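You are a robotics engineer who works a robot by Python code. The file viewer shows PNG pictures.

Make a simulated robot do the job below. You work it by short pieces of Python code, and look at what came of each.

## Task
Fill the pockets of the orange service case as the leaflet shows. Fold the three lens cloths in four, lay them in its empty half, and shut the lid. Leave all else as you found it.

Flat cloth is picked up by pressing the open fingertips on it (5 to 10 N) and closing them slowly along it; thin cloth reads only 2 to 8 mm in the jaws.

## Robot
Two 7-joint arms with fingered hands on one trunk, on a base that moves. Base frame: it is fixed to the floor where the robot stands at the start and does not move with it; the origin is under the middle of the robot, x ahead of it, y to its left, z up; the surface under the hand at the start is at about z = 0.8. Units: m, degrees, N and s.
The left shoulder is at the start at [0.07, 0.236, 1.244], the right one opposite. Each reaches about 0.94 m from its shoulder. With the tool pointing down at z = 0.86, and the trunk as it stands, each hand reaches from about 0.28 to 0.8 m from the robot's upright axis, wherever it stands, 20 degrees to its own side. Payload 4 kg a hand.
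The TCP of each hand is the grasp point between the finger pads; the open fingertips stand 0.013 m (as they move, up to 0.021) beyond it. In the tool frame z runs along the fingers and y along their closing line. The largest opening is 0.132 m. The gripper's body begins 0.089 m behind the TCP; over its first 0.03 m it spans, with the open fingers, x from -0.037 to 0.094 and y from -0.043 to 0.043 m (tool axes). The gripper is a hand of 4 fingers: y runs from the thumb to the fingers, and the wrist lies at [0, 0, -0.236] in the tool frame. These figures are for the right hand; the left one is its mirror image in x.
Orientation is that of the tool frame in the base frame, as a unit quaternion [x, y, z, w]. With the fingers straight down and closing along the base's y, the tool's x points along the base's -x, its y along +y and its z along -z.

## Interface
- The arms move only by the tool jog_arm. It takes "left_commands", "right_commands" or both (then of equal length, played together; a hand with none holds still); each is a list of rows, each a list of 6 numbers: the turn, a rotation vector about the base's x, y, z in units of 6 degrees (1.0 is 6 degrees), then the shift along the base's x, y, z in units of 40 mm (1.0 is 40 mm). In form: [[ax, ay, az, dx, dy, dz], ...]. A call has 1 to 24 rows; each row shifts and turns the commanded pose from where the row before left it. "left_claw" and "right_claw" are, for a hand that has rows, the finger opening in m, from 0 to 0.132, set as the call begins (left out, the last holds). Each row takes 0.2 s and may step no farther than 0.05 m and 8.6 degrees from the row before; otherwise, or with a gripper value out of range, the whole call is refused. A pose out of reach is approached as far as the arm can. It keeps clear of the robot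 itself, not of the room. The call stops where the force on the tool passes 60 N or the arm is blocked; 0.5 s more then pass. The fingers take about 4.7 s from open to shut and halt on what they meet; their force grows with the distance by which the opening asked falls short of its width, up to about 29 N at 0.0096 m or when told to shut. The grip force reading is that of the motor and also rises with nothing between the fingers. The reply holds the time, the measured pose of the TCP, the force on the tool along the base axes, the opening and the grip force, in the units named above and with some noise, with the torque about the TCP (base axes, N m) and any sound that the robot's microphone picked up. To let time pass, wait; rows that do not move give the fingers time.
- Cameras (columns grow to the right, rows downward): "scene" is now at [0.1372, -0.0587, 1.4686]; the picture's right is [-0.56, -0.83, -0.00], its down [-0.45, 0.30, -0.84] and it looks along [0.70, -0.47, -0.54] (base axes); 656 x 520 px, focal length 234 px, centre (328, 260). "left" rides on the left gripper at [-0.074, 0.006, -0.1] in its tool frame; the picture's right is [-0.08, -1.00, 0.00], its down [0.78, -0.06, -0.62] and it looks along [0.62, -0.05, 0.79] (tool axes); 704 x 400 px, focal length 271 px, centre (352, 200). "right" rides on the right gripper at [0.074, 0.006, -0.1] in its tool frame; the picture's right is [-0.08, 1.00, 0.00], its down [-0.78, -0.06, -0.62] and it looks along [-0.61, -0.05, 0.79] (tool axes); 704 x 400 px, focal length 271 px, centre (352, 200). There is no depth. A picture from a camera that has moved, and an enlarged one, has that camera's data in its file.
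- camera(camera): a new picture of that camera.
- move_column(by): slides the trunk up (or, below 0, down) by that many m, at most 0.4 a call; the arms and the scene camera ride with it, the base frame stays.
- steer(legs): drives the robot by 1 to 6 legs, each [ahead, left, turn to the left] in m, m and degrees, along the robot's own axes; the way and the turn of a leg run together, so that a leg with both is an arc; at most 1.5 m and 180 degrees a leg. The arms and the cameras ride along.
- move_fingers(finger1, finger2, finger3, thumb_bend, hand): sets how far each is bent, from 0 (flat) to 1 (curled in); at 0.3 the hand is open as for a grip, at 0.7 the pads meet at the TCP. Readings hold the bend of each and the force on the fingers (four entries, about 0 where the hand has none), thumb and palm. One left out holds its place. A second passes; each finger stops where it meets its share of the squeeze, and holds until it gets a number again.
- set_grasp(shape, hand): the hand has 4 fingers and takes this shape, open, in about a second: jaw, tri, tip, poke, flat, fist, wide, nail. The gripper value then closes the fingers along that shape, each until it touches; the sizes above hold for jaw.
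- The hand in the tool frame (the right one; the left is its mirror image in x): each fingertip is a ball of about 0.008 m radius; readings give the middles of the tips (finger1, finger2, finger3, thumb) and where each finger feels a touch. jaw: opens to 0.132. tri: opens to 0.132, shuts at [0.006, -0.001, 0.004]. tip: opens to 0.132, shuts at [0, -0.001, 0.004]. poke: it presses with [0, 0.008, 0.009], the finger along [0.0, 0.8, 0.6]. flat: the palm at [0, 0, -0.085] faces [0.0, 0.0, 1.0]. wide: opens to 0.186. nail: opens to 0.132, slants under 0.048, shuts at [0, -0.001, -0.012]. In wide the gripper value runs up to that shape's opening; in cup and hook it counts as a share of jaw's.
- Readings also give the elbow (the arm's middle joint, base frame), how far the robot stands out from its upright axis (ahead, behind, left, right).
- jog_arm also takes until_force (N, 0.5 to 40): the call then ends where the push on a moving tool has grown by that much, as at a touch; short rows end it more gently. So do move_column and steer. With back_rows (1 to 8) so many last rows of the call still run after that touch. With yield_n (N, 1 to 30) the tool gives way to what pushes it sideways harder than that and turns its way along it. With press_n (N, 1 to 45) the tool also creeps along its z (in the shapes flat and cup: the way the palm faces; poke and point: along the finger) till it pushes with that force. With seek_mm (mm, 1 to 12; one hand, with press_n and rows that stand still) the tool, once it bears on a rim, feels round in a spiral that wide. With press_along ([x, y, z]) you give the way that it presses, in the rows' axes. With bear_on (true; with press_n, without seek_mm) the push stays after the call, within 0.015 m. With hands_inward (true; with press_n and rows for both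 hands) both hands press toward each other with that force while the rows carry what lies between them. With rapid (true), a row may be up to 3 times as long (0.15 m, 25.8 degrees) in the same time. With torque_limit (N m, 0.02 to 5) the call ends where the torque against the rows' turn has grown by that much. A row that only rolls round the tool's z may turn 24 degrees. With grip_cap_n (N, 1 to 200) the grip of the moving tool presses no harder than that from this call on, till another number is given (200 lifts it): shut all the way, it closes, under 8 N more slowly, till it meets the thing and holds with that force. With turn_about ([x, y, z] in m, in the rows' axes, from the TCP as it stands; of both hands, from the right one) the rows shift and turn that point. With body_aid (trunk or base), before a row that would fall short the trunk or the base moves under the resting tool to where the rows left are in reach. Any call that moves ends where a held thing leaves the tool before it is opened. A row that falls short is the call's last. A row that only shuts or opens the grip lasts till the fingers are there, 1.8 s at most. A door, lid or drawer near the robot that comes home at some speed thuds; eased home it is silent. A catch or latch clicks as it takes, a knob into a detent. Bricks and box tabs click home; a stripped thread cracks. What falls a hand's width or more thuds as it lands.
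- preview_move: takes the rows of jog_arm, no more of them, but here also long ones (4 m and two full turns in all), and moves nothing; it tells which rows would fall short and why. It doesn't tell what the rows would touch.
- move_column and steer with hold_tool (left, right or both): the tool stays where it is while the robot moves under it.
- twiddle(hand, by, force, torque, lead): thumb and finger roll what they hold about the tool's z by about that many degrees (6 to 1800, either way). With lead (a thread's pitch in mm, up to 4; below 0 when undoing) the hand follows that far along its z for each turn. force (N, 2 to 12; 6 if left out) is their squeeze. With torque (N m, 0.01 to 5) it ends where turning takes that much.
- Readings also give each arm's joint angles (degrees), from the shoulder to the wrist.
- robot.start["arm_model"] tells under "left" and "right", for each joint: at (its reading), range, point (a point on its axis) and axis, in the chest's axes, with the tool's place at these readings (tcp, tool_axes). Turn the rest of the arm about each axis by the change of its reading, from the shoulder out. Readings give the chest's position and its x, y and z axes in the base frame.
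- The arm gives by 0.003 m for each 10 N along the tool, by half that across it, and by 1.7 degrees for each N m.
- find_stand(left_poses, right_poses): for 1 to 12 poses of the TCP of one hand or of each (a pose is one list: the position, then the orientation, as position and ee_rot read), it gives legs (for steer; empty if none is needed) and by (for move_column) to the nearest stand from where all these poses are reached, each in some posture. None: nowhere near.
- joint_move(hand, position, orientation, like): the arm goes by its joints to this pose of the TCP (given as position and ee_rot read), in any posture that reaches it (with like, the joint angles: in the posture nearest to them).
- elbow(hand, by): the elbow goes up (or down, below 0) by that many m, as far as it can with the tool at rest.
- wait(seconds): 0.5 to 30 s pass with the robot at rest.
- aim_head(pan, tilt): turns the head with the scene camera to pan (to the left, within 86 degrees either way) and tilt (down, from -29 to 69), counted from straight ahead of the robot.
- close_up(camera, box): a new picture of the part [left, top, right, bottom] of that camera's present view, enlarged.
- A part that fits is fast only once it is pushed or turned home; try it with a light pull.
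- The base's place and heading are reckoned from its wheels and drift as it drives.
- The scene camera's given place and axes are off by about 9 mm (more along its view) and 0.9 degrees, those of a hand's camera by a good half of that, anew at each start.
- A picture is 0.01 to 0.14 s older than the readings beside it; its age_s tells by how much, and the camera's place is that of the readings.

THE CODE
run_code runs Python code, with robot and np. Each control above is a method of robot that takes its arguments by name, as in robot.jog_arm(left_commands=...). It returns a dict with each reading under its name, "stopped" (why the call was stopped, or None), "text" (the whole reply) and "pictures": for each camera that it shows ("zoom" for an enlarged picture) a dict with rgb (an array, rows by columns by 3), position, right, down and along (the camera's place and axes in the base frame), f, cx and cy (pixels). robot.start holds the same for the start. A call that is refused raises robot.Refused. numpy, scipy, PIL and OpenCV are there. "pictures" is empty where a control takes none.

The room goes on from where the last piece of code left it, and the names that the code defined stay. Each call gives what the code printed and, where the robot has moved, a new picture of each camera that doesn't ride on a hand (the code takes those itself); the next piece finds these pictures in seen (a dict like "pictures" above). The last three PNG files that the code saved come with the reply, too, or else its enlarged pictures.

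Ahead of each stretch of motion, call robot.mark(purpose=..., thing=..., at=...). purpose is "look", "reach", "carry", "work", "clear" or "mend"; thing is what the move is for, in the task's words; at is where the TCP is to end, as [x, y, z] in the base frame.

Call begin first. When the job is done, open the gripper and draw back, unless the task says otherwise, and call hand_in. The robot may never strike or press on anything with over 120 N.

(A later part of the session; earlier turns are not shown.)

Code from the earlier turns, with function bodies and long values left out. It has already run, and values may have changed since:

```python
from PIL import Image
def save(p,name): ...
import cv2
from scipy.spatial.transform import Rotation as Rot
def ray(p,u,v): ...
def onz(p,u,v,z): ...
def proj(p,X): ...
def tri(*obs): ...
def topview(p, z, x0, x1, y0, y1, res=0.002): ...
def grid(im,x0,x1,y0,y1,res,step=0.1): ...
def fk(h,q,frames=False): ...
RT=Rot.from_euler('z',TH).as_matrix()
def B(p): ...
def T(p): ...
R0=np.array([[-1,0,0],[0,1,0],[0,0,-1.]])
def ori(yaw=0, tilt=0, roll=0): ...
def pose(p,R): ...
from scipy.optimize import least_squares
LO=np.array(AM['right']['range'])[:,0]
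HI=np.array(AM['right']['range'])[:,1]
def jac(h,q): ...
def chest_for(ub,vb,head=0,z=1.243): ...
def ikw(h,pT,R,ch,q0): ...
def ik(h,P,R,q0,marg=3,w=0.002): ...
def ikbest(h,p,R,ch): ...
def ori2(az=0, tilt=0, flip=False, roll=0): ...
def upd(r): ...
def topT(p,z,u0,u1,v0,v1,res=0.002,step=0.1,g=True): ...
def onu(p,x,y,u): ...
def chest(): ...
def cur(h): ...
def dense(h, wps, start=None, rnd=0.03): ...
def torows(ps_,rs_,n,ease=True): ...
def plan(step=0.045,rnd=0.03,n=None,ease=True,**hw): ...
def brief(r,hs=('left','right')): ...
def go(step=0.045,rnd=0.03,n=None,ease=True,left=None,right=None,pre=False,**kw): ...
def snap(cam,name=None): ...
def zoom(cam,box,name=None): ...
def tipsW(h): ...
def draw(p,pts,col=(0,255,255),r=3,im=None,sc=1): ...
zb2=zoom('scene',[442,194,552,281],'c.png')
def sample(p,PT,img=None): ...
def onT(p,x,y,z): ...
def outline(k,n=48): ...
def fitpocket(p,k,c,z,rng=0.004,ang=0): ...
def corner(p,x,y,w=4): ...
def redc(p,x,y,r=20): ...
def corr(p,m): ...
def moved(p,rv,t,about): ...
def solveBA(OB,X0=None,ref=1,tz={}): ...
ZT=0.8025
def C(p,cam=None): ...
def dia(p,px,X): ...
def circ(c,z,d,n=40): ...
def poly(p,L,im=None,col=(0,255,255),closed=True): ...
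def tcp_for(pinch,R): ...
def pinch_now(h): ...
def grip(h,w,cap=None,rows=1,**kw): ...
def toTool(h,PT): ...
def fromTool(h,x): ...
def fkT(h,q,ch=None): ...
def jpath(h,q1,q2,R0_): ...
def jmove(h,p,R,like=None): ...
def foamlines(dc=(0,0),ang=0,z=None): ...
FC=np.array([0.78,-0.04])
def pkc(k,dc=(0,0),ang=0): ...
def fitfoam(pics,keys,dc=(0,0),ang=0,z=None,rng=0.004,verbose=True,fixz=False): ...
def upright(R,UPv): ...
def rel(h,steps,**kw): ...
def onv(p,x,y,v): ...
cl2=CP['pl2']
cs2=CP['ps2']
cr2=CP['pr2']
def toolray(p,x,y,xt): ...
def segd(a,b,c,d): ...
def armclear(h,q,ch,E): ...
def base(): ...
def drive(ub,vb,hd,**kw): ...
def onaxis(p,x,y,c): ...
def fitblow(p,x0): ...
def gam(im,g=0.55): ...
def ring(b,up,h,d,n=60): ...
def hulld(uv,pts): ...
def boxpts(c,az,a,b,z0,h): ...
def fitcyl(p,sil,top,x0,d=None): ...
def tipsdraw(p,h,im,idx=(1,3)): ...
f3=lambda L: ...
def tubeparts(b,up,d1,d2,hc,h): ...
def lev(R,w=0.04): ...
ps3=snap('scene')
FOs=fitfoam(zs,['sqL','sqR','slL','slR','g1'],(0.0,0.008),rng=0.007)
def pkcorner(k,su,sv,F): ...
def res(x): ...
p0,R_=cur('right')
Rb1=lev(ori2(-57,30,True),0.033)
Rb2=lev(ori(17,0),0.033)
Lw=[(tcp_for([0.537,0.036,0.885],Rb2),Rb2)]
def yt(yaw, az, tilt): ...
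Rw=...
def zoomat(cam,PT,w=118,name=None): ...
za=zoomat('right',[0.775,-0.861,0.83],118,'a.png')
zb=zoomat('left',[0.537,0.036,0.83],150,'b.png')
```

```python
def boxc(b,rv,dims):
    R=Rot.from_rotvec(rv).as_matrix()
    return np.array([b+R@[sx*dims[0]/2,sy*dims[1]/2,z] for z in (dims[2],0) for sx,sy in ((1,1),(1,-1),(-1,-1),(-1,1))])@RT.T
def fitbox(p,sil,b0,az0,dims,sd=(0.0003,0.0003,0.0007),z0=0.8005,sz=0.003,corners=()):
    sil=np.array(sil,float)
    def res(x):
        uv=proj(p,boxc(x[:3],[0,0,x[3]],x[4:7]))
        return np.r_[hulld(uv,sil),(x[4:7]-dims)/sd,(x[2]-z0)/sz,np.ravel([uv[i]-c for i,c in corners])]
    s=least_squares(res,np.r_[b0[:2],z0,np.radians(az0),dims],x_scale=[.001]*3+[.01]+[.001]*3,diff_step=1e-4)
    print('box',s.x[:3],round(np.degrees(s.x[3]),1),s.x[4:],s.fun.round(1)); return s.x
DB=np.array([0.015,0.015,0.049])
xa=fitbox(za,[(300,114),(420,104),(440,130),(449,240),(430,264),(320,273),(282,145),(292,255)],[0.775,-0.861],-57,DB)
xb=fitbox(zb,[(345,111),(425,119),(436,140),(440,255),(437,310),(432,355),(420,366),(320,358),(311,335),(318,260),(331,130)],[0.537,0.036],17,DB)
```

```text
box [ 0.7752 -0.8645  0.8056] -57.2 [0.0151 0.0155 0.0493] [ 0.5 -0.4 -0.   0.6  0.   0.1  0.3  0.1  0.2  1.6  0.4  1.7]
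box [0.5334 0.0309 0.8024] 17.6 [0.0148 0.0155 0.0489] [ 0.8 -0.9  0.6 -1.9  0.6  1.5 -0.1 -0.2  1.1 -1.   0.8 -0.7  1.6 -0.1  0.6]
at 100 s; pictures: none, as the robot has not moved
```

```python
Rb1=lev(ori2(np.degrees(xa[3]),30,True),0.033); Rb2=lev(ori(np.degrees(xb[3]),0),0.033)
ta=tcp_for([xa[0],xa[1],0.8425],Rb1); tb=tcp_for([xb[0],xb[1],0.842],Rb2)
r=go(right=[(ta+[0,0,0.02],Rb1),(ta,Rb1)],left=[(tb+[0,0,0.02],Rb2),(tb,Rb2)],step=0.015,rnd=0.008,left_claw=0.026,right_claw=0.026)
za=C(zoom('right',[270,140,430,231])); zb=C(zoom('left',[240,85,480,221]))
def boxlines(c): return [c[:4],c[4:],c[[0,4]],c[[1,5]],c[[2,6]],c[[3,7]]]
Image.fromarray(tipsdraw(za,'right',poly(za,boxlines(boxc(xa[:3],[0,0,xa[3]],xa[4:]))))).save('a.png')
Image.fromarray(tipsdraw(zb,'left',poly(zb,boxlines(boxc(xb[:3],[0,0,xb[3]],xb[4:]))))).save('b.png')
```

```text
left T [0.5331 0.032  0.8464] z [-0.02  0.05 -1.  ] w 0.0258 grip 0.0 F [-0.7  0.2  0.1] q [98.0, 8.5, -120.5, 136.7, -65.8, -13.1, -56.4]
right T [ 0.7728 -0.8621  0.8473] z [ 0.22 -0.45 -0.86] w 0.0252 grip 0.0 F [ 0.4 -0.1  0.7] q [82.8, 108.6, -111.2, 83.6, -45.1, -20.1, -131.5]
["left joints allow a turn about the tool's z of: [120.0, -230.0]", "right joints allow a turn about the tool's z of: [360.0, -50.0]"]
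at 101 s; pictures: scene, a.png, b.png
```

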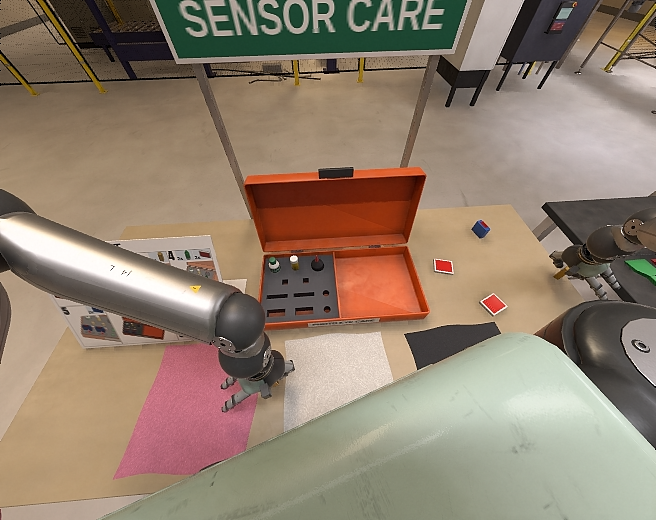

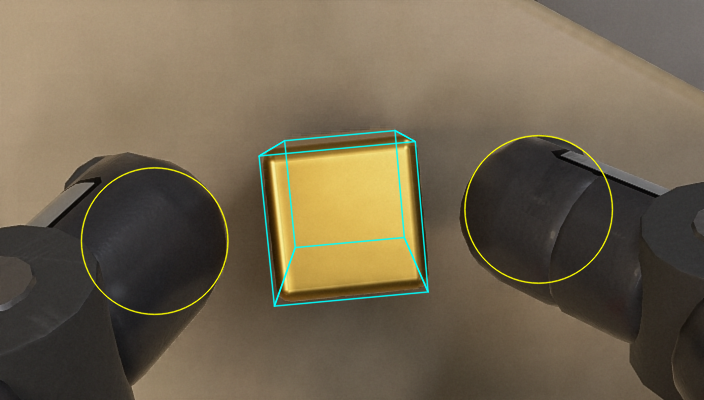

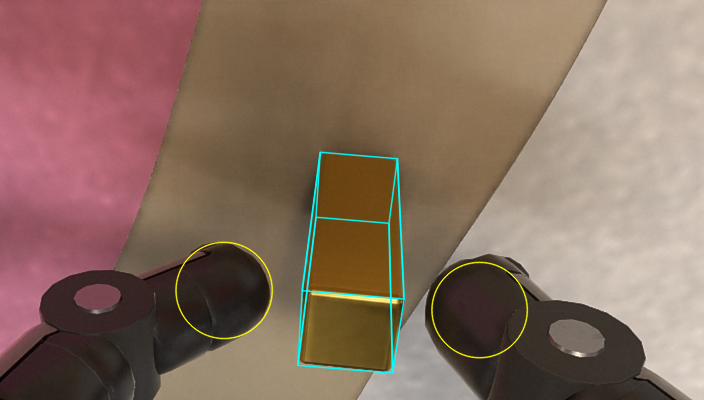

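```python
r=upd(robot.jog_arm(left_commands=[[0]*6],right_commands=[[0]*6],left_claw=0.003,right_claw=0.003,grip_cap_n=11)); brief(r)
za=C(zoom('right',[270,140,430,231])); zb=C(zoom('left',[240,85,480,221]))
Image.fromarray(poly(za,boxlines(boxc(xa[:3],[0,0,xa[3]],xa[4:])))).save('a.png')
Image.fromarray(poly(zb,boxlines(boxc(xb[:3],[0,0,xb[3]],xb[4:])))).save('b.png')
HELD={}
def hold(h,b,Ro):   # object frame (table axes) in tool frame
    HELD[h]=(toTool(h,b),cur(h)[1].T@RT@Ro)
def held(h):
    return fromTool(h,HELD[h][0]),RT.T@cur(h)[1]@HELD[h][1]
def toolfor(h,b,Ro):
    R=RT@Ro@HELD[h][1].T; return np.array(b,float)-T(R@HELD[h][0]),R
def Rz_(a): return Rot.from_euler('z',a,degrees=True).as_matrix()
hold('right',xa[:3]-[0,0,0.002],Rz_(np.degrees(xa[3]))); hold('left',xb[:3],Rz_(np.degrees(xb[3])))
pL,RL=cur('left'); pR,RR=cur('right')
hl=toolfor('left',[0.785,0.006,0.862],Rz_(0))
Lw=[(pL+[0.005,0,0.06],RL),([0.66,0.015,0.925],None),hl]
Rw=[(pR+[0,0,0.06],RR),([0.81,-0.62,0.94],ori2(-30,30,True))]
go(left=Lw,right=Rw,pre=True)
```

```text
left T [0.5334 0.0318 0.8462] z [-0.02  0.05 -1.  ] w 0.0125 grip 11.1 F [-0.1  0.2  0.2] q [98.0, 8.5, -120.5, 136.7, -65.8, -13.2, -56.4]
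right T [ 0.7731 -0.8626  0.8467] z [ 0.22 -0.45 -0.86] w 0.0133 grip 11.2 F [0.4 0.1 0.6] q [82.7, 108.5, -111.3, 83.4, -45.0, -19.9, -131.6]
["left joints allow a turn about the tool's z of: [120.0, -230.0]", "right joints allow a turn about the tool's z of: [360.0, -50.0]"]
9 rows; every row is in reach
left fingertips at the last pose, as now bent (base frame): [[0.793, -0.184, 0.914], [0.745, -0.249, 0.901], [0.751, -0.165, 0.917], [0.735, -0.275, 0.902]]
right fingertips at the last pose, as now bent (base frame): [[0.491, -0.932, 0.954], [0.54, -0.869, 0.937], [0.464, -0.902, 0.932], [0.561, -0.851, 0.938]]
at 102 s; pictures: scene, a.png, b.png
```

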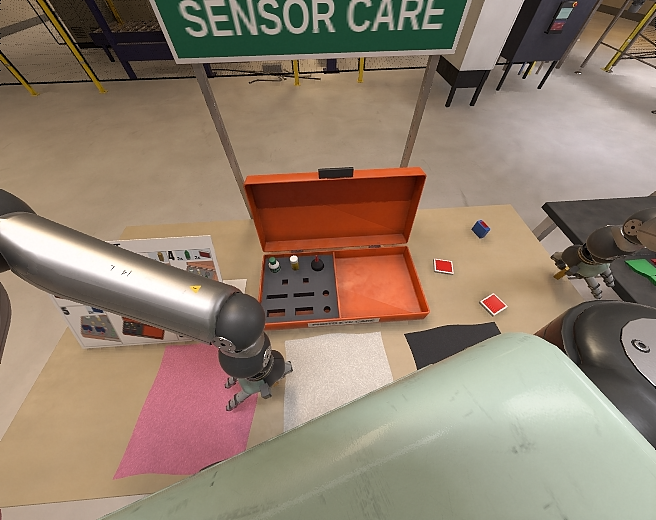

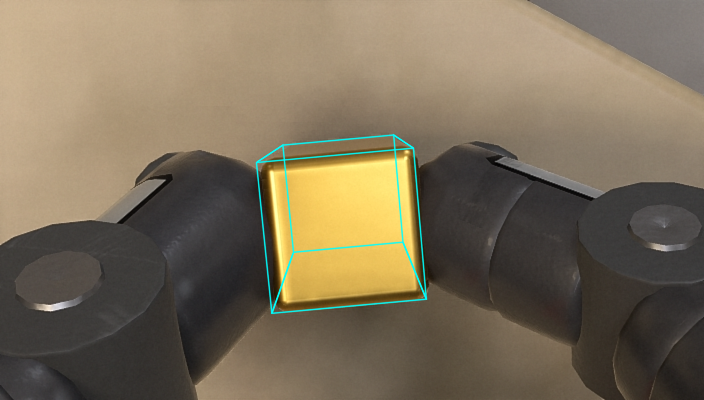

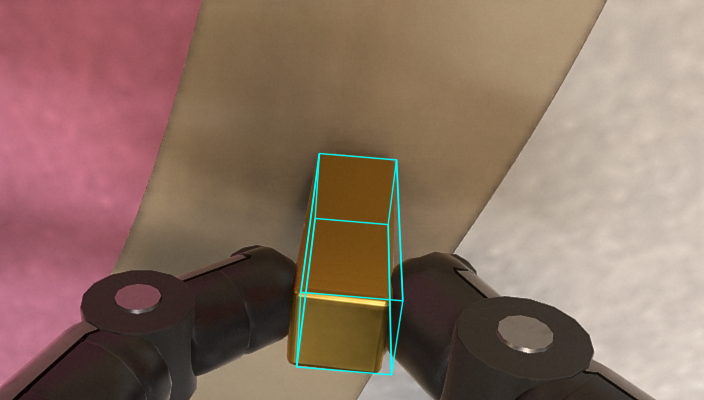

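```python
robot.mark(purpose='carry',thing='brass blocks',at=list(B([0.803,0.005,0.85])))
r=go(left=Lw,right=Rw)
zh=C(zoom('left',[170,40,560,262])); b_,Ro=held('left')
def rvec(Ro): return Rot.from_matrix(Ro).as_rotvec()
Image.fromarray(gam(poly(zh,foamlines((0.001,0.002))+boxlines(boxc(b_,rvec(Ro),xb[4:]))),0.7)).save('a.png')
zb=C(zoom('left',[240,110,470,241])); Image.fromarray(cv2.resize(gam(zb['rgb'],0.7)[:,230:470],None,fx=2.5,fy=2.5,interpolation=cv2.INTER_CUBIC)).save('b.png')
zs=zoomat('scene',[0.80,-0.02,0.85],110,'c.png')
```

```text
left T [0.7851 0.0065 0.9059] z [-0.01  0.05 -1.  ] w 0.0122 grip 11.0 F [-0.7  0.1 -0.9] q [106.7, 0.2, -118.8, 91.2, -63.8, 15.4, -106.8]
right T [ 0.8096 -0.6202  0.9404] z [ 0.43 -0.25 -0.87] w 0.0133 grip 10.4 F [-0.2  0.3 -0.4] q [84.7, 114.8, -93.7, 124.0, -63.1, -27.1, -128.8]
["left joints allow a turn about the tool's z of: [80.0, -280.0]", "right joints allow a turn about the tool's z of: [300.0, -40.0]"]
at 105 s; pictures: scene, a.png, b.png, c.png
```

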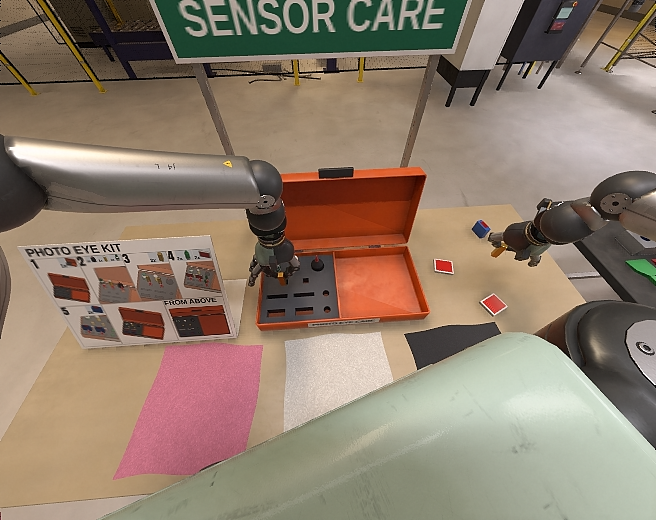

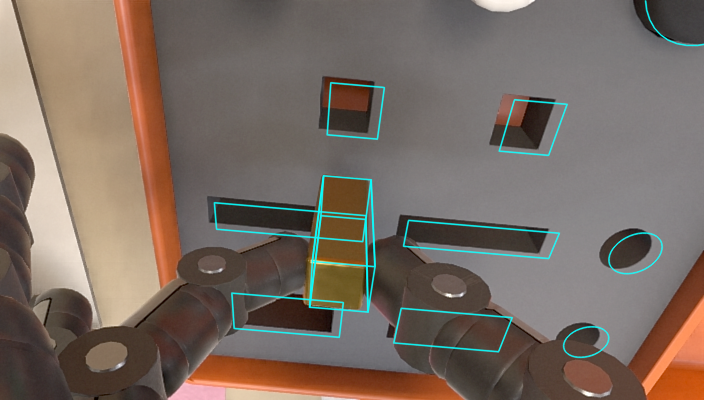

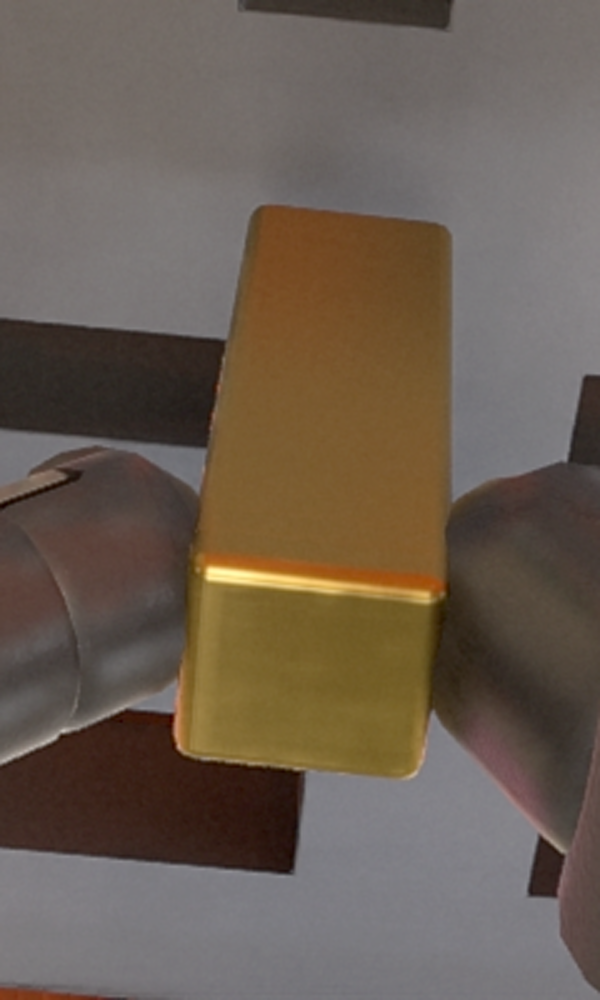

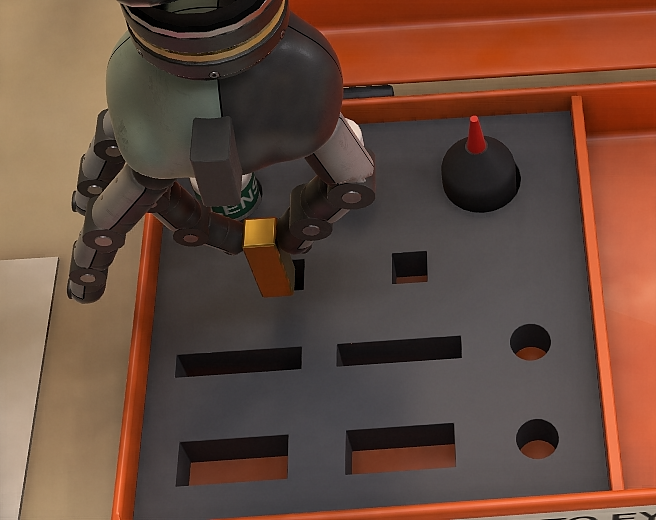

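```python
def F2F(P,Fa,Fb):   # base-frame points given with foam reckoning Fa -> reckoning Fb
    Q=np.atleast_2d(P)@RT; d=Fb[1]-Fa[1]; Rz=np.array([[np.cos(d),-np.sin(d)],[np.sin(d),np.cos(d)]])
    return np.c_[(Q[:,:2]-FC-Fa[0])@Rz.T+FC+Fb[0],Q[:,2]-Fa[2]+Fb[2]]@RT.T
def fitheld(h,model,views,F,sp=0.002,sr=0.05):
    b0,Ro=held(h); g=pinch_now(h); gl=Ro.T@(g-b0)
    def res(x):
        R=Rot.from_rotvec(x[3:]).as_matrix()@Ro; parts=model(x[:3],R); r=[]
        for p,Fv,sils,w in views:
            for i,sil in sils.items(): r.append(hulld(proj(p,F2F(parts[i],F,Fv)),np.array(sil,float))/w)
        return np.r_[np.concatenate(r),(x[:3]+R@gl-g)/sp,x[3:]/sr]
    s=least_squares(res,np.r_[b0,0,0,0],x_scale=[.001]*3+[.01]*3,diff_step=1e-4,jac='3-point')
    R=Rot.from_rotvec(s.x[3:]).as_matrix()@Ro; hold(h,s.x[:3],R)
    print('held',s.x[:3].round(4),'was',b0.round(4),'rot',np.degrees(rvec(R)).round(1),s.fun.round(1)); return s.x[:3],R
def boxm(dims): return lambda b,R:[boxc(b,rvec(R),dims)]
DB=np.array([0.0151,0.0151,0.049])
FOl=fitfoam(zh,['sqL','sqR','slR','g1'],(0.003,0.005))
FOs=fitfoam(zs,['sqR','slL','slR','g1','g2','reL','reR'],*FOs)
sl=np.array([(275,205),(435,224),(452,260),(450,480),(433,680),(424,750),(395,778),(200,758),(177,715),(210,420),(243,250)])/2.5+[230,0]
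b_,Ro=fitheld('left',boxm(DB),[(zb,FOl,{0:sl},1.0),(zs,FOs,{0:[(250,219.5),(270,218),(244,235),(250,265),(260,293),(266,296.5),(288,295),(293.5,270)]},0.7)],FOl)
print(pkc('sqL',*FOl[:2]))
```

```text
foam dc [0.0021 0.0056] ang -0.26 z 0.8312 [('sqL', [-0.0, -0.1], [0.2, -0.1]), ('sqR', [0.1, 0.2], [-0.1, 0.2]), ('slR', [-0.0, 0.1], [-0.1, 0.1]), ('g1', [-0.0, -0.1], [-0.0])]
foam dc [0.0021 0.0022] ang 0.16 z 0.8328 [('sqR', [0.0, 0.0], [0.0, -0.0]), ('slL', [0.0, -0.1], [0.0, 0.1]), ('slR', [0.0, 0.0], [-0.0, 0.1]), ('g1', [0.0, 0.0], [0.0]), ('g2', [-0.1, 0.0], [0.0]), ('reL', [-0.0, 0.0], [-0.0, 0.0]), ('reR', [0.0, -0.0], [0.0, 0.1])]
held [0.7845 0.0065 0.8603] was [0.7849 0.0055 0.8621] rot [-0.8 -0.7 -0.8] [-0.5 -1.4  2.2  1.2  0.3  1.3 -0.6 -0.5  1.9  2.5  0.6 -1.6 -1.5 -1.5 -0.8  0.7 -1.4 -1.3 -1.2 -0.4  0.8 -0.9 -0.2 -0.2 -0.3]
[0.8057 0.0079]
at 105 s; pictures: none, as the robot has not moved
```

```python
def over(h,k,F,dz=0.004,up=0.012,**kw):
    tg,Rq=toolfor(h,np.r_[pkc(k,*F[:2]),F[2]+dz],Rz_(np.degrees(F[1])))
    r=go(**{h:[(tg+[0,0,up],Rq),(tg,Rq)]},step=0.014,rnd=0.008,**kw); b,R=held(h); print('held',b.round(4),np.degrees(rvec(R)).round(1),'pocket',pkc(k,*F[:2]).round(4)); return r
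over('left','sqL',FOl)
def crop(p,PT,w,sc,g=0.7):
    xy=proj(p,B(PT))[0].astype(int); x0=max(0,xy[0]-w//2);y0=max(0,xy[1]-w//2); print('crop origin',x0,y0,'scale',sc)
    return Image.fromarray(cv2.resize(gam(p['rgb'],g)[y0:y0+w,x0:x0+w],None,fx=sc,fy=sc,interpolation=cv2.INTER_CUBIC))
b_,Ro=held('left')
zb=zoomat('left',b_,118); Image.fromarray(gam(zb['rgb'],0.7)).save('a.png')
zs=zoomat('scene',b_,110); crop(zs,np.r_[pkc('sqL',*FOs[:2]),0.84],100,6).save('b.png')
```

```text
left T [0.8079 0.0075 0.8804] z [-0.01  0.06 -1.  ] w 0.0122 grip 10.7 F [-0.3  0.4 -0.4] q [103.6, -3.3, -121.6, 83.0, -62.9, 16.6, -110.3]
["left joints allow a turn about the tool's z of: [80.0, -290.0]"]
held [0.8068 0.0079 0.8348] [-0.3 -0.1 -0.3] pocket [0.8057 0.0079]
crop origin 288 212 scale 6
at 106 s; pictures: scene, a.png, b.png
```

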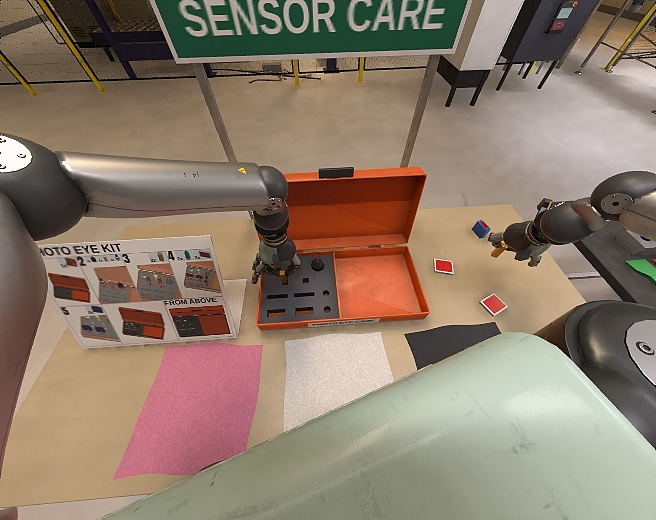

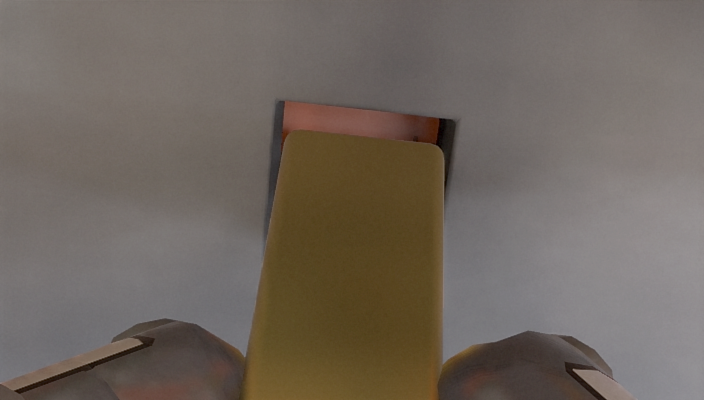

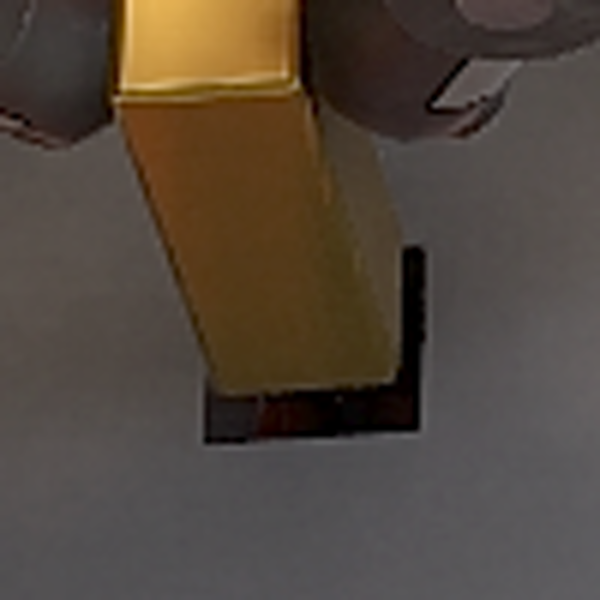

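```python
def sink(h,corr=(0,0),depth=0.034,f=3):
    n=int(np.ceil(depth/0.004)); z0=cur(h)[0][2]
    r=rel(h,[[corr[0],corr[1],-0.001]]+[[0,0,-(depth-0.001)/n]]*n,until_force=f); print('sank',round(z0-cur(h)[0][2],4),'base z',held(h)[0].round(4)); return z0-cur(h)[0][2]
d=sink('left',(-0.0004,0))
if d>0.02:
    robot.mark(purpose='clear',thing='brass block',at=list(B([0.62,0.14,0.98])))
    r=grip('left',0.026)
zs=zoomat('scene',b_,110,'a.png')
```

```text
left T [0.8068 0.0079 0.8509] z [-0.01  0.06 -1.  ] w 0.0122 grip 11.1 F [-0.3  0.3 -0.5] q [100.5, -4.0, -123.3, 81.3, -61.1, 14.5, -110.7]
STOPPED stopped in row 10 (left hand): the force on the tool changed by as much as was asked; the commanded pose now lies on the row's line, as far along as the tool got
["left joints allow a turn about the tool's z of: [80.0, -290.0]", "stopped in row 10 (left hand): the force on the tool changed by as much as was asked; the commanded pose now lies on the row's line, as far along as the tool got"]
sank 0.0295 base z [0.8059 0.0084 0.8053]
left T [0.807  0.0075 0.851 ] z [-0.01  0.06 -1.  ] w 0.0255 grip 0.0 F [-0.3  0.4  0.3] q [100.4, -4.1, -123.3, 81.2, -61.1, 14.6, -110.7]
["left joints allow a turn about the tool's z of: [80.0, -290.0]"]
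[0.0, 0.1, 0.1, 0.1, 0.0, 0.1] [[-0.0229, 0.0974, -0.0077], [0.0004, 0.0207, 0.0045], [0.0226, 0.0957, -0.0056], [0.0005, -0.0223, 0.0044]]
at 110 s; pictures: scene, a.png
```

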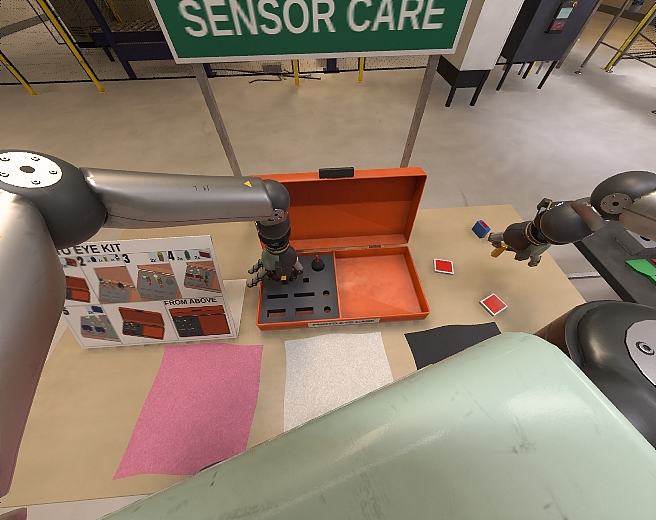

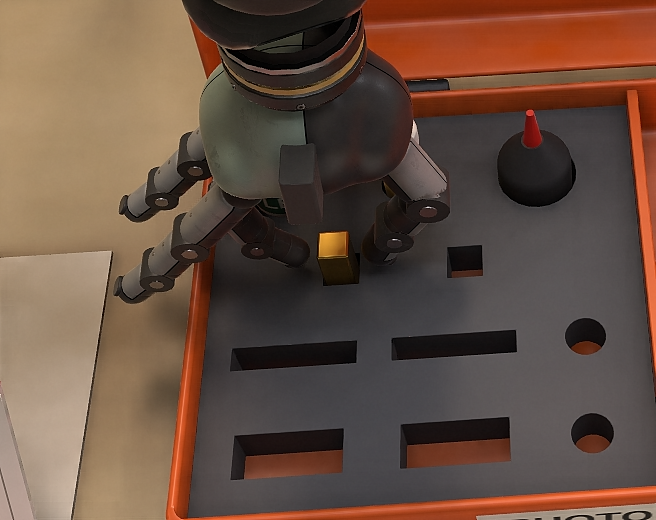

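```python
pL,RL=cur('left')
Lw=[(pL+[0,0,0.04],RL),([0.79,-0.005,0.99],ori(0,8)),([0.81,0.0,1.13],ori(-3,25)),([0.88,0.25,1.17],ori(0,33,-10))]
hr=toolfor('right',[0.782,-0.055,0.866],Rz_(0))
Rw=[([0.82,-0.40,0.935],ori2(-12,30,True)),([0.785,-0.15,0.93],ori2(-2,30,True)),hr]
go(left=Lw,right=Rw,pre=True)
```

```text
15 rows; every row is in reach
left fingertips at the last pose, as now bent (base frame): [[0.968, 0.018, 1.174], [0.923, -0.049, 1.162], [0.932, 0.029, 1.148], [0.904, -0.088, 1.169]]
right fingertips at the last pose, as now bent (base frame): [[0.701, -0.406, 0.925], [0.71, -0.333, 0.907], [0.668, -0.386, 0.898], [0.72, -0.306, 0.906]]
at 110 s; pictures: scene
```

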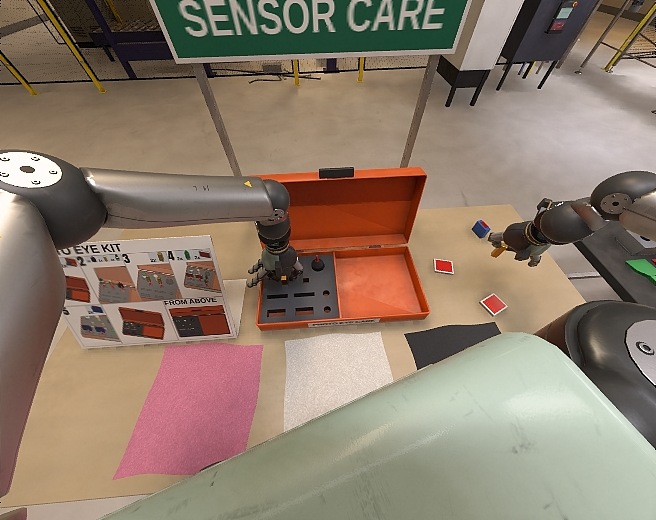

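```python
robot.mark(purpose='carry',thing='second brass block',at=list(B([0.803,-0.055,0.85])))
r=go(left=Lw,right=Rw)
zh=C(zoom('right',[170,70,610,320])); b_,Ro=held('right')
FO=fitfoam(zh,['sqR','slL','slR','reL','reR','g1','g2'],(0.0,0.005))
Image.fromarray(gam(poly(zh,foamlines(*FO)+boxlines(boxc(b_,rvec(Ro),DB))),0.7)).save('a.png')
za=C(zoom('right',[270,140,430,231])); Image.fromarray(poly(za,boxlines(boxc(b_,rvec(Ro),DB)))).save('b.png')
zs=zoomat('scene',[0.80,-0.04,0.85],110,'c.png')
```

```text
left T [0.8799 0.2499 1.1686] z [ 0.53 -0.17 -0.83] w 0.0255 grip 0.0 F [0.  0.5 0.1] q [127.3, 45.1, -113.1, 98.7, -56.6, 14.0, -139.8]
right T [ 0.7797 -0.0562  0.9095] z [ 0.5  -0.06 -0.86] w 0.0133 grip 10.8 F [ 0.1  0.4 -0.2] q [112.2, 1.0, -125.8, 121.8, -72.4, -17.7, -44.5]
["left joints allow a turn about the tool's z of: [40.0, -320.0]", "right joints allow a turn about the tool's z of: [220.0, -130.0]"]
foam dc [-0.0002  0.0062] ang 0.32 z 0.834 [('sqR', [-0.1, 0.0], [0.4, 0.1]), ('reR', [0.2, 0.1], [-0.0, -0.1]), ('g2', [-0.1, -0.1], [0.1])]
at 114 s; pictures: scene, a.png, b.png, c.png
```

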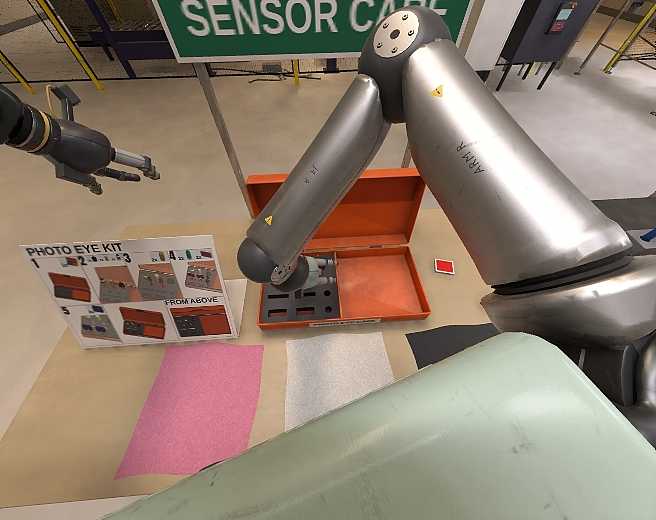

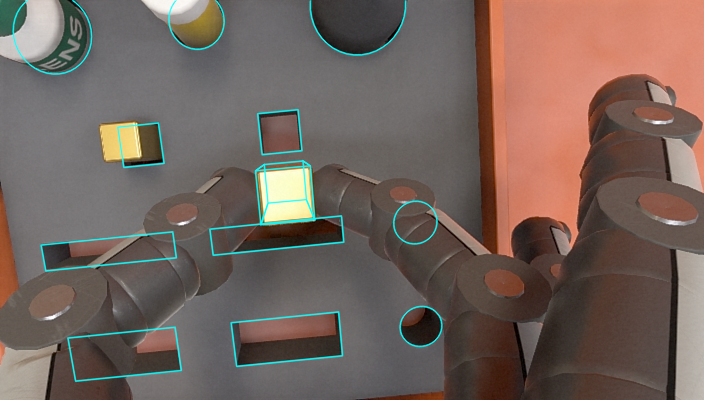

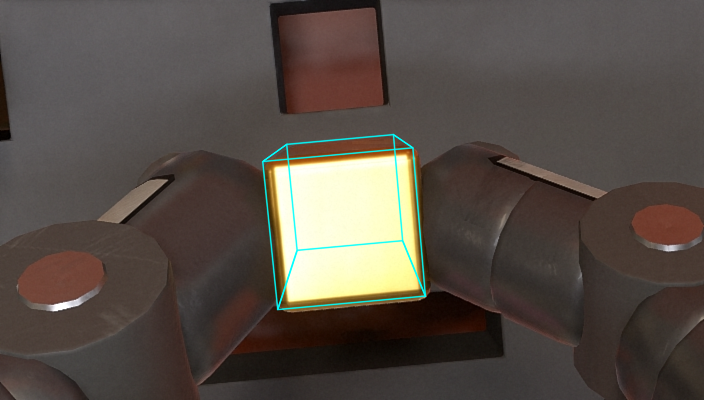

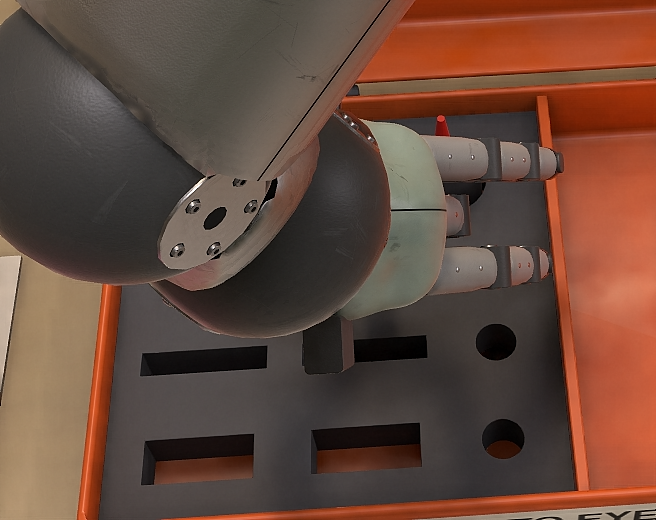

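```python
over('right','sqR',FO)
b_,Ro=held('right')
za=C(zoom('right',[270,125,430,216])); Image.fromarray(gam(za['rgb'],0.7)).save('a.png')
zb=zoomat('left',b_,118); Image.fromarray(gam(zb['rgb'],0.7)).save('b.png')
```

```text
right T [ 0.8007 -0.0553  0.8806] z [ 0.5  -0.06 -0.86] w 0.0133 grip 11.4 F [-0.2  0.3 -0.1] q [108.5, 1.8, -129.2, 116.9, -69.3, -21.2, -49.9]
["right joints allow a turn about the tool's z of: [220.0, -130.0]"]
held [ 0.8033 -0.0547  0.8375] [-0.1  0.   0.2] pocket [ 0.8028 -0.055 ]
at 115 s; pictures: scene, a.png, b.png
```

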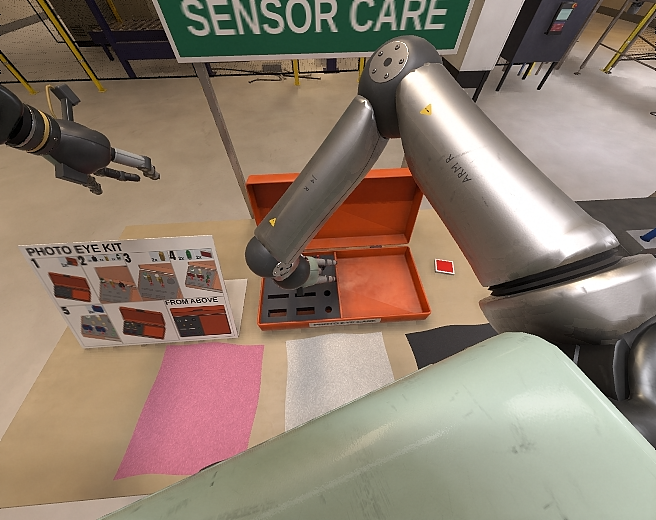

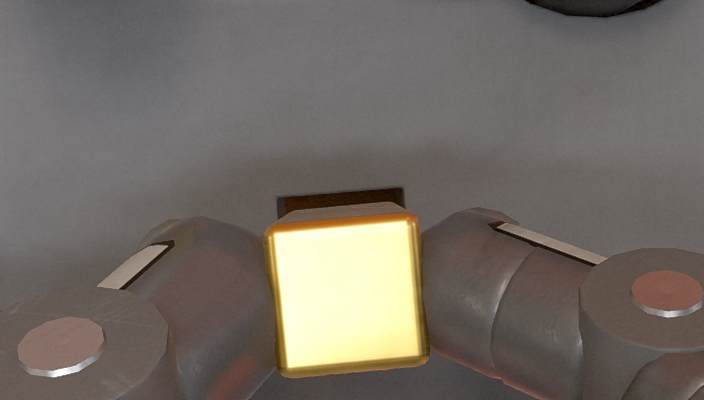

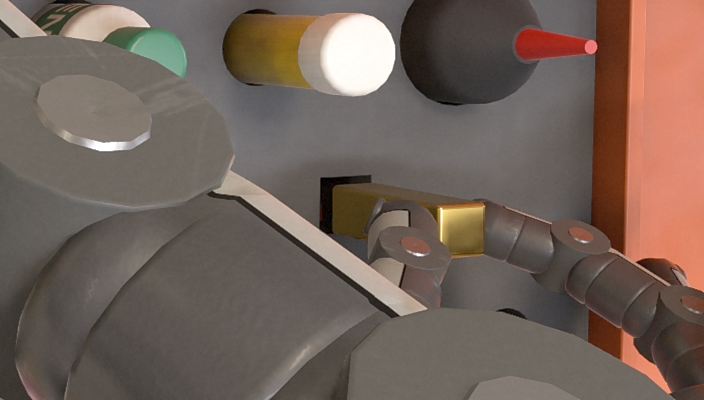

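```python
d=sink('right',(0.0003,0.0002))
if d>0.016:
    robot.mark(purpose='clear',thing='second brass block',at=list(B([0.79,-0.07,0.93])))
    r=grip('right',0.026)
zb=zoomat('left',b_,118); Image.fromarray(gam(zb['rgb'],0.7)).save('b.png')
c3=C(ps3)
print('g A',onT(cs2,521,323,ZT),onT(cl2,660,308,ZT),T(tri((cs2,533,317),(cl2,690,317))[0]))
print('g B',onT(cs2,527,374,ZT),onT(cl2,639,361,ZT),T(tri((cs2,542,370),(cl2,668,373))[0]))
```

```text
right T [ 0.8004 -0.0544  0.851 ] z [ 0.5  -0.06 -0.86] w 0.013 grip 11.5 F [-0.   0.4  0.7] q [104.6, 0.6, -131.3, 114.0, -68.0, -24.1, -50.5]
STOPPED stopped in row 10 (right hand): the force on the tool changed by as much as was asked; the commanded pose now lies on the row's line, as far along as the tool got
["right joints allow a turn about the tool's z of: [220.0, -130.0]", "stopped in row 10 (right hand): the force on the tool changed by as much as was asked; the commanded pose now lies on the row's line, as far along as the tool got"]
sank 0.0296 base z [ 0.803  -0.0538  0.8079]
right T [ 0.8007 -0.0521  0.8503] z [ 0.5  -0.05 -0.86] w 0.027 grip 0.0 F [ 0.7  5.3 -1. ] q [104.5, 0.7, -131.3, 114.0, -67.6, -24.5, -50.3]
["right joints allow a turn about the tool's z of: [220.0, -130.0]"]
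[0.0, 0.2, 5.3, 0.0, 0.0, 0.1] [[0.0233, 0.0958, -0.0062], [0.0005, 0.0206, 0.0056], [-0.0232, 0.089, -0.002], [0.0003, -0.0231, 0.0026]]
g A [ 0.5757 -0.7036  0.8025] [ 0.5675 -0.7053  0.8025] [ 0.5704 -0.7008  0.8575]
g B [ 0.4445 -0.6267  0.8025] [ 0.4329 -0.629   0.8025] [ 0.4406 -0.6248  0.859 ]
at 119 s; pictures: scene, b.png
```

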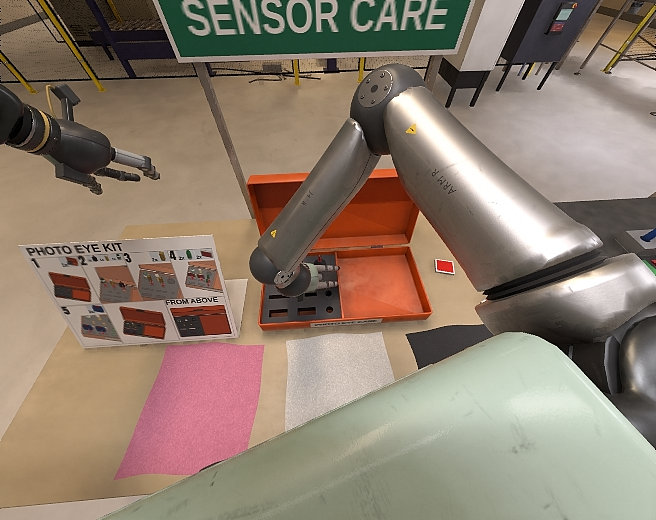

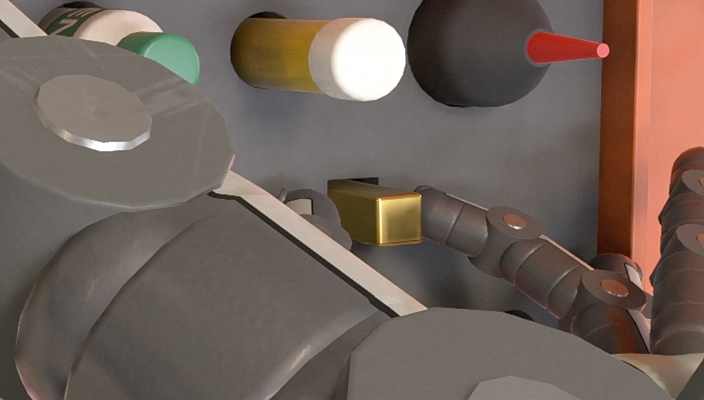

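```python
pR,RR=cur('right')
r=go(right=[(pR+[0,0.001,0.03],RR),([0.785,-0.08,0.93],RR)],step=0.02,rnd=0.01)
zh=C(zoom('right',[170,70,610,320])); save(zh,'a.png')
FO=fitfoam(zh,['slL','slR','reL','reR','g1','g2'],(0.0,0.003))
q=[onT(cr2,*uv,0.8125) for uv in [(307,317),(341,340),(316,378),(281,354)]]
for i in range(4): d=q[(i+1)%4]-q[i]; print(q[i],np.linalg.norm(d).round(4),np.degrees(np.arctan2(d[1],d[0])).round(1))
q=[onT(C(zb2),*uv,0.8455) for uv in [(72,158),(95,154),(146,197),(122,207)]]; print(q)
q=[onT(cr2,*uv,0.8455) for uv in [(180,87),(192,73),(226,102),(214,118)]]
for i in range(4): d=q[(i+1)%4]-q[i]; print(q[i],np.linalg.norm(d).round(4),np.degrees(np.arctan2(d[1],d[0])).round(1))
```

```text
right T [ 0.7855 -0.0831  0.9306] z [ 0.5  -0.06 -0.86] w 0.027 grip 0.0 F [0.2 0.4 0.6] q [114.9, 6.7, -125.2, 126.9, -73.2, -17.9, -46.2]
["right joints allow a turn about the tool's z of: [220.0, -130.0]"]
foam dc [-0.0021 -0.0018] ang 0.6 z 0.8346 [('reR', [-0.0, 0.0], [0.4, 0.3]), ('g2', [0.0, -0.0], [0.2])]
[ 0.7241 -0.6355  0.8125] 0.0488 -159.0
[ 0.6786 -0.6529  0.8125] 0.0597 115.3
[ 0.653  -0.599   0.8125] 0.0518 20.1
[ 0.7017 -0.5812  0.8125] 0.0587 -67.5
[array([ 0.9956, -0.6873,  0.8455]), array([ 0.9974, -0.7044,  0.8455]), array([ 0.9524, -0.7161,  0.8455]), array([ 0.9455, -0.696 ,  0.8455])]
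[ 0.9916 -0.6848  0.8455] 0.0176 -79.5
[ 0.9948 -0.7021  0.8455] 0.0403 -164.3
[ 0.9561 -0.713   0.8455] 0.0192 105.2
[ 0.951  -0.6945  0.8455] 0.0417 13.4
at 122 s; pictures: scene, a.png
```

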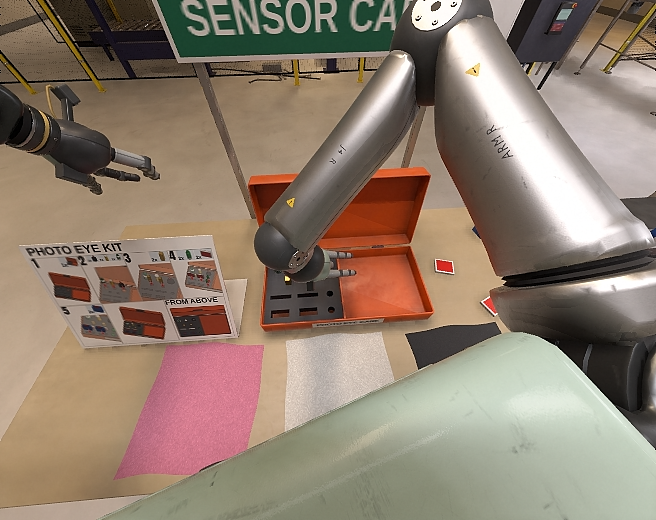

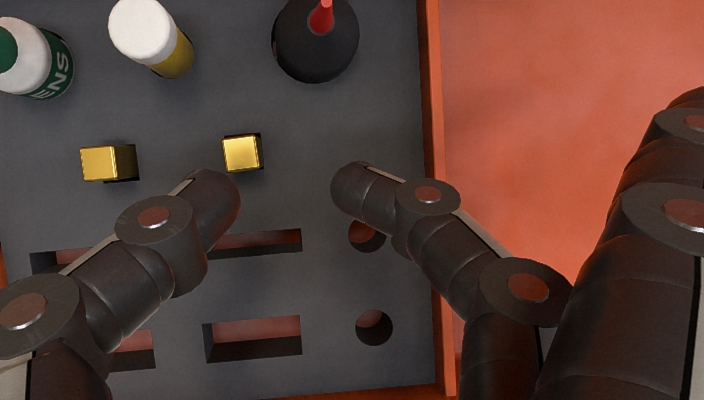

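```python
rng_=np.random.default_rng(0)
def ikall(h,p,R,ch,n=10,marg=3):
    sols=[]
    sds=[[90,50,-110,80,-60,0,0],[50,10,-85,105,-45,-105,-130],[80,70,-130,60,-20,70,-120],[20,30,-50,100,-50,-90,-150],[80,70,-130,60,-20,70,120],[100,20,-120,110,-60,-20,-60],[100,60,-110,110,-60,-20,90]]
    for sd in sds:
        q,e,a=ikw(h,p,R,ch,sd)
        if e<0.001 and a<0.3: sols.append(q)
    sols.sort(key=lambda q:-np.minimum(q-LO,HI-q).min())
    return sols
tests={'P2a':([0.853,-0.514,0.812],ori(165,33)),'P2b':([0.826,-0.508,0.812],ori(-15,33)),'P1a':([0.71,-0.607,0.812],ori(200.5,33)),'P1b':([0.682,-0.617,0.812],ori(20.5,33)),
'SL':([0.75,0.023,0.865],ori2(0,57,True)),'SLup':([0.73,0.023,0.91],ori2(0,57,True)),'SR':([0.75,-0.057,0.87],ori2(0,57,True)),'gA':([0.575,-0.70,0.85],ori2(-60,25,True)),'gB':([0.445,-0.622,0.85],ori2(-80,25,True)),'g2':([0.70,-0.12,0.86],ori2(0,25,True)),'blue':([0.973,-0.70,0.84],ori2(-76,30,True))}
for st in [(0.302,-0.116,16.7,1.255),(0.302,-0.116,16.7,1.15),(0.22,-0.05,10,1.255),(0.2,-0.05,20,1.2),(0.15,-0.05,10,1.255)]:
    ch=chest_for(*st); print(st)
    for k,(p,R) in tests.items():
        s=ikall('right',p,R,ch); print('   ',k,[q.round(0).astype(int).tolist() for q in s[:2]])
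```

```text
(0.302, -0.116, 16.7, 1.255)
    P2a []
    P2b [[83, 98, -123, 122, -25, -41, 34], [82, 98, -122, 122, -25, -41, 34]]
    P1a []
    P1b [[50, 119, -119, 113, 8, 6, -16], [70, 125, -125, 113, -8, 6, -23]]
    SL [[53, 14, -101, 112, -8, -112, -152], [51, 15, -99, 112, -11, -112, -150]]
    SLup []
    SR [[59, 25, -111, 124, -2, -112, -149], [57, 26, -107, 124, -7, -112, -148]]
    gA [[49, 130, -111, 128, -21, -30, -118], [54, 131, -112, 128, -24, -30, -120]]
    gB []
    g2 [[104, 5, -130, 135, -72, -31, -35], [102, 7, -128, 135, -76, -32, -35]]
    blue [[26, 53, 4, 57, -67, -72, -137], [40, 63, -33, 54, -73, -50, -116]]
(0.302, -0.116, 16.7, 1.15)
    P2a [[-63, 143, -10, 70, -31, 73, -120], [-63, 143, -8, 70, -34, 73, -123]]
    P2b [[101, 107, -114, 131, -60, -37, 46], [93, 106, -108, 131, -57, -36, 47]]
    P1a [[-41, 126, -9, 98, -67, 31, -169], [-41, 126, -9, 98, -67, 31, -169]]
    P1b [[47, 135, -103, 123, -5, 12, -13], [76, 140, -105, 122, -33, 10, -22]]
    SL []
    SLup []
    SR []
    gA []
    gB []
    g2 []
    blue [[113, 67, -135, 66, -72, -12, -89], [114, 67, -136, 66, -72, -12, -89]]
(0.22, -0.05, 10, 1.255)
    P2a []
    P2b [[81, 82, -114, 101, -30, -27, 33], [83, 82, -116, 101, -30, -27, 33]]
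    P1a []
    P1b [[60, 105, -108, 95, -11, 14, -15], [71, 106, -114, 95, -16, 13, -18]]
    SL [[56, 22, -97, 111, -16, -97, -152], [48, 20, -83, 109, -48, -99, -133]]
    SLup [[55, 23, -94, 118, -8, -104, -162], [41, 20, -73, 116, -45, -106, -145]]
    SR [[62, 35, -104, 121, -14, -94, -148], [49, 33, -85, 119, -49, -96, -129]]
    gA [[60, 114, -98, 111, -43, -23, -116], [56, 114, -95, 111, -41, -23, -115]]
    gB [[72, 126, -111, 132, -55, -40, -90], [63, 124, -108, 133, -50, -39, -89]]
    g2 [[103, 24, -129, 127, -63, -33, -72], [104, 23, -130, 127, -62, -32, -71]]
    blue []
(0.2, -0.05, 20, 1.2)
    P2a []
    P2b [[80, 100, -105, 106, -38, -25, 33], [89, 101, -113, 106, -39, -26, 31]]
    P1a []
    P1b [[45, 118, -103, 99, 0, 19, -7], [64, 121, -109, 98, -16, 18, -15]]
    SL [[37, 30, -64, 120, -41, -105, -149], [32, 26, -56, 120, -54, -107, -144]]
    SLup [[34, 28, -58, 127, -35, -111, -162], [118, -18, -139, 124, -81, -29, -17]]
    SR [[25, 39, -49, 130, -54, -101, -144], [35, 45, -64, 131, -36, -100, -151]]
    gA [[43, 129, -93, 114, -32, -13, -111], [49, 129, -94, 114, -37, -14, -113]]
    gB [[31, 137, -100, 136, -26, -27, -86], [45, 139, -102, 136, -38, -28, -89]]
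    g2 [[112, 39, -129, 136, -70, -28, -68], [115, 38, -132, 136, -67, -28, -67]]
    blue []
(0.15, -0.05, 10, 1.255)
    P2a []
    P2b [[77, 73, -107, 87, -33, -22, 33], [79, 73, -109, 87, -33, -21, 34]]
    P1a []
    P1b [[73, 97, -112, 86, -19, 15, -15], [83, 97, -120, 86, -21, 14, -16]]
    SL [[58, 20, -88, 100, -46, -87, -131], [58, 21, -88, 100, -41, -87, -135]]
    SLup [[48, 20, -72, 107, -50, -96, -141], [47, 20, -71, 107, -53, -96, -139]]
    SR [[62, 33, -93, 110, -46, -84, -127], [62, 33, -93, 111, -40, -84, -132]]
    gA [[58, 104, -89, 102, -49, -22, -113], [72, 105, -100, 102, -52, -24, -116]]
    gB [[72, 113, -104, 126, -65, -36, -79], [71, 113, -104, 126, -65, -36, -79]]
    g2 [[102, 29, -127, 115, -59, -28, -87], [104, 27, -130, 116, -56, -27, -86]]
    blue []
at 122 s; pictures: none, as the robot has not moved
```

```python
for k in ('P2a','P1a'): tests.pop(k)
tests['blueup']=([0.965,-0.69,0.89],ori2(-76,30,True)); tests['reL']=([0.70,0.023,0.87],ori2(0,30,True))
for st in [(0.24,-0.07,12,1.255),(0.25,-0.06,15,1.255),(0.25,-0.08,15,1.29),(0.26,-0.06,18,1.29),(0.24,-0.08,20,1.27)]:
    ch=chest_for(*st); o=[]
    for k,(p,R) in tests.items():
        s=ikall('right',p,R,ch); o.append((k,int(np.minimum(s[0]-LO,HI-s[0]).min()) if s else None))
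    print(st,o)
```

```text
(0.24, -0.07, 12, 1.255) [('P2b', 30), ('P1b', 37), ('SL', 13), ('SLup', 7), ('SR', 15), ('gA', 27), ('gB', 7), ('g2', 14), ('blue', 3), ('blueup', 21), ('reL', 15)]
(0.25, -0.06, 15, 1.255) [('P2b', 28), ('P1b', 34), ('SL', 11), ('SLup', 4), ('SR', 13), ('gA', 25), ('gB', 8), ('g2', 10), ('blue', 12), ('blueup', 21), ('reL', 13)]
(0.25, -0.08, 15, 1.29) [('P2b', 26), ('P1b', 28), ('SL', 13), ('SLup', 7), ('SR', 14), ('gA', 27), ('gB', 9), ('g2', 15), ('blue', 13), ('blueup', 23), ('reL', 14)]
(0.26, -0.06, 18, 1.29) [('P2b', 24), ('P1b', 23), ('SL', 11), ('SLup', 4), ('SR', 12), ('gA', 29), ('gB', 12), ('g2', 11), ('blue', 19), ('blueup', 21), ('reL', 12)]
(0.24, -0.08, 20, 1.27) [('P2b', 28), ('P1b', 27), ('SL', 11), ('SLup', 4), ('SR', 12), ('gA', 25), ('gB', 8), ('g2', 11), ('blue', 20), ('blueup', 19), ('reL', 13)]
at 122 s; pictures: none, as the robot has not moved
```

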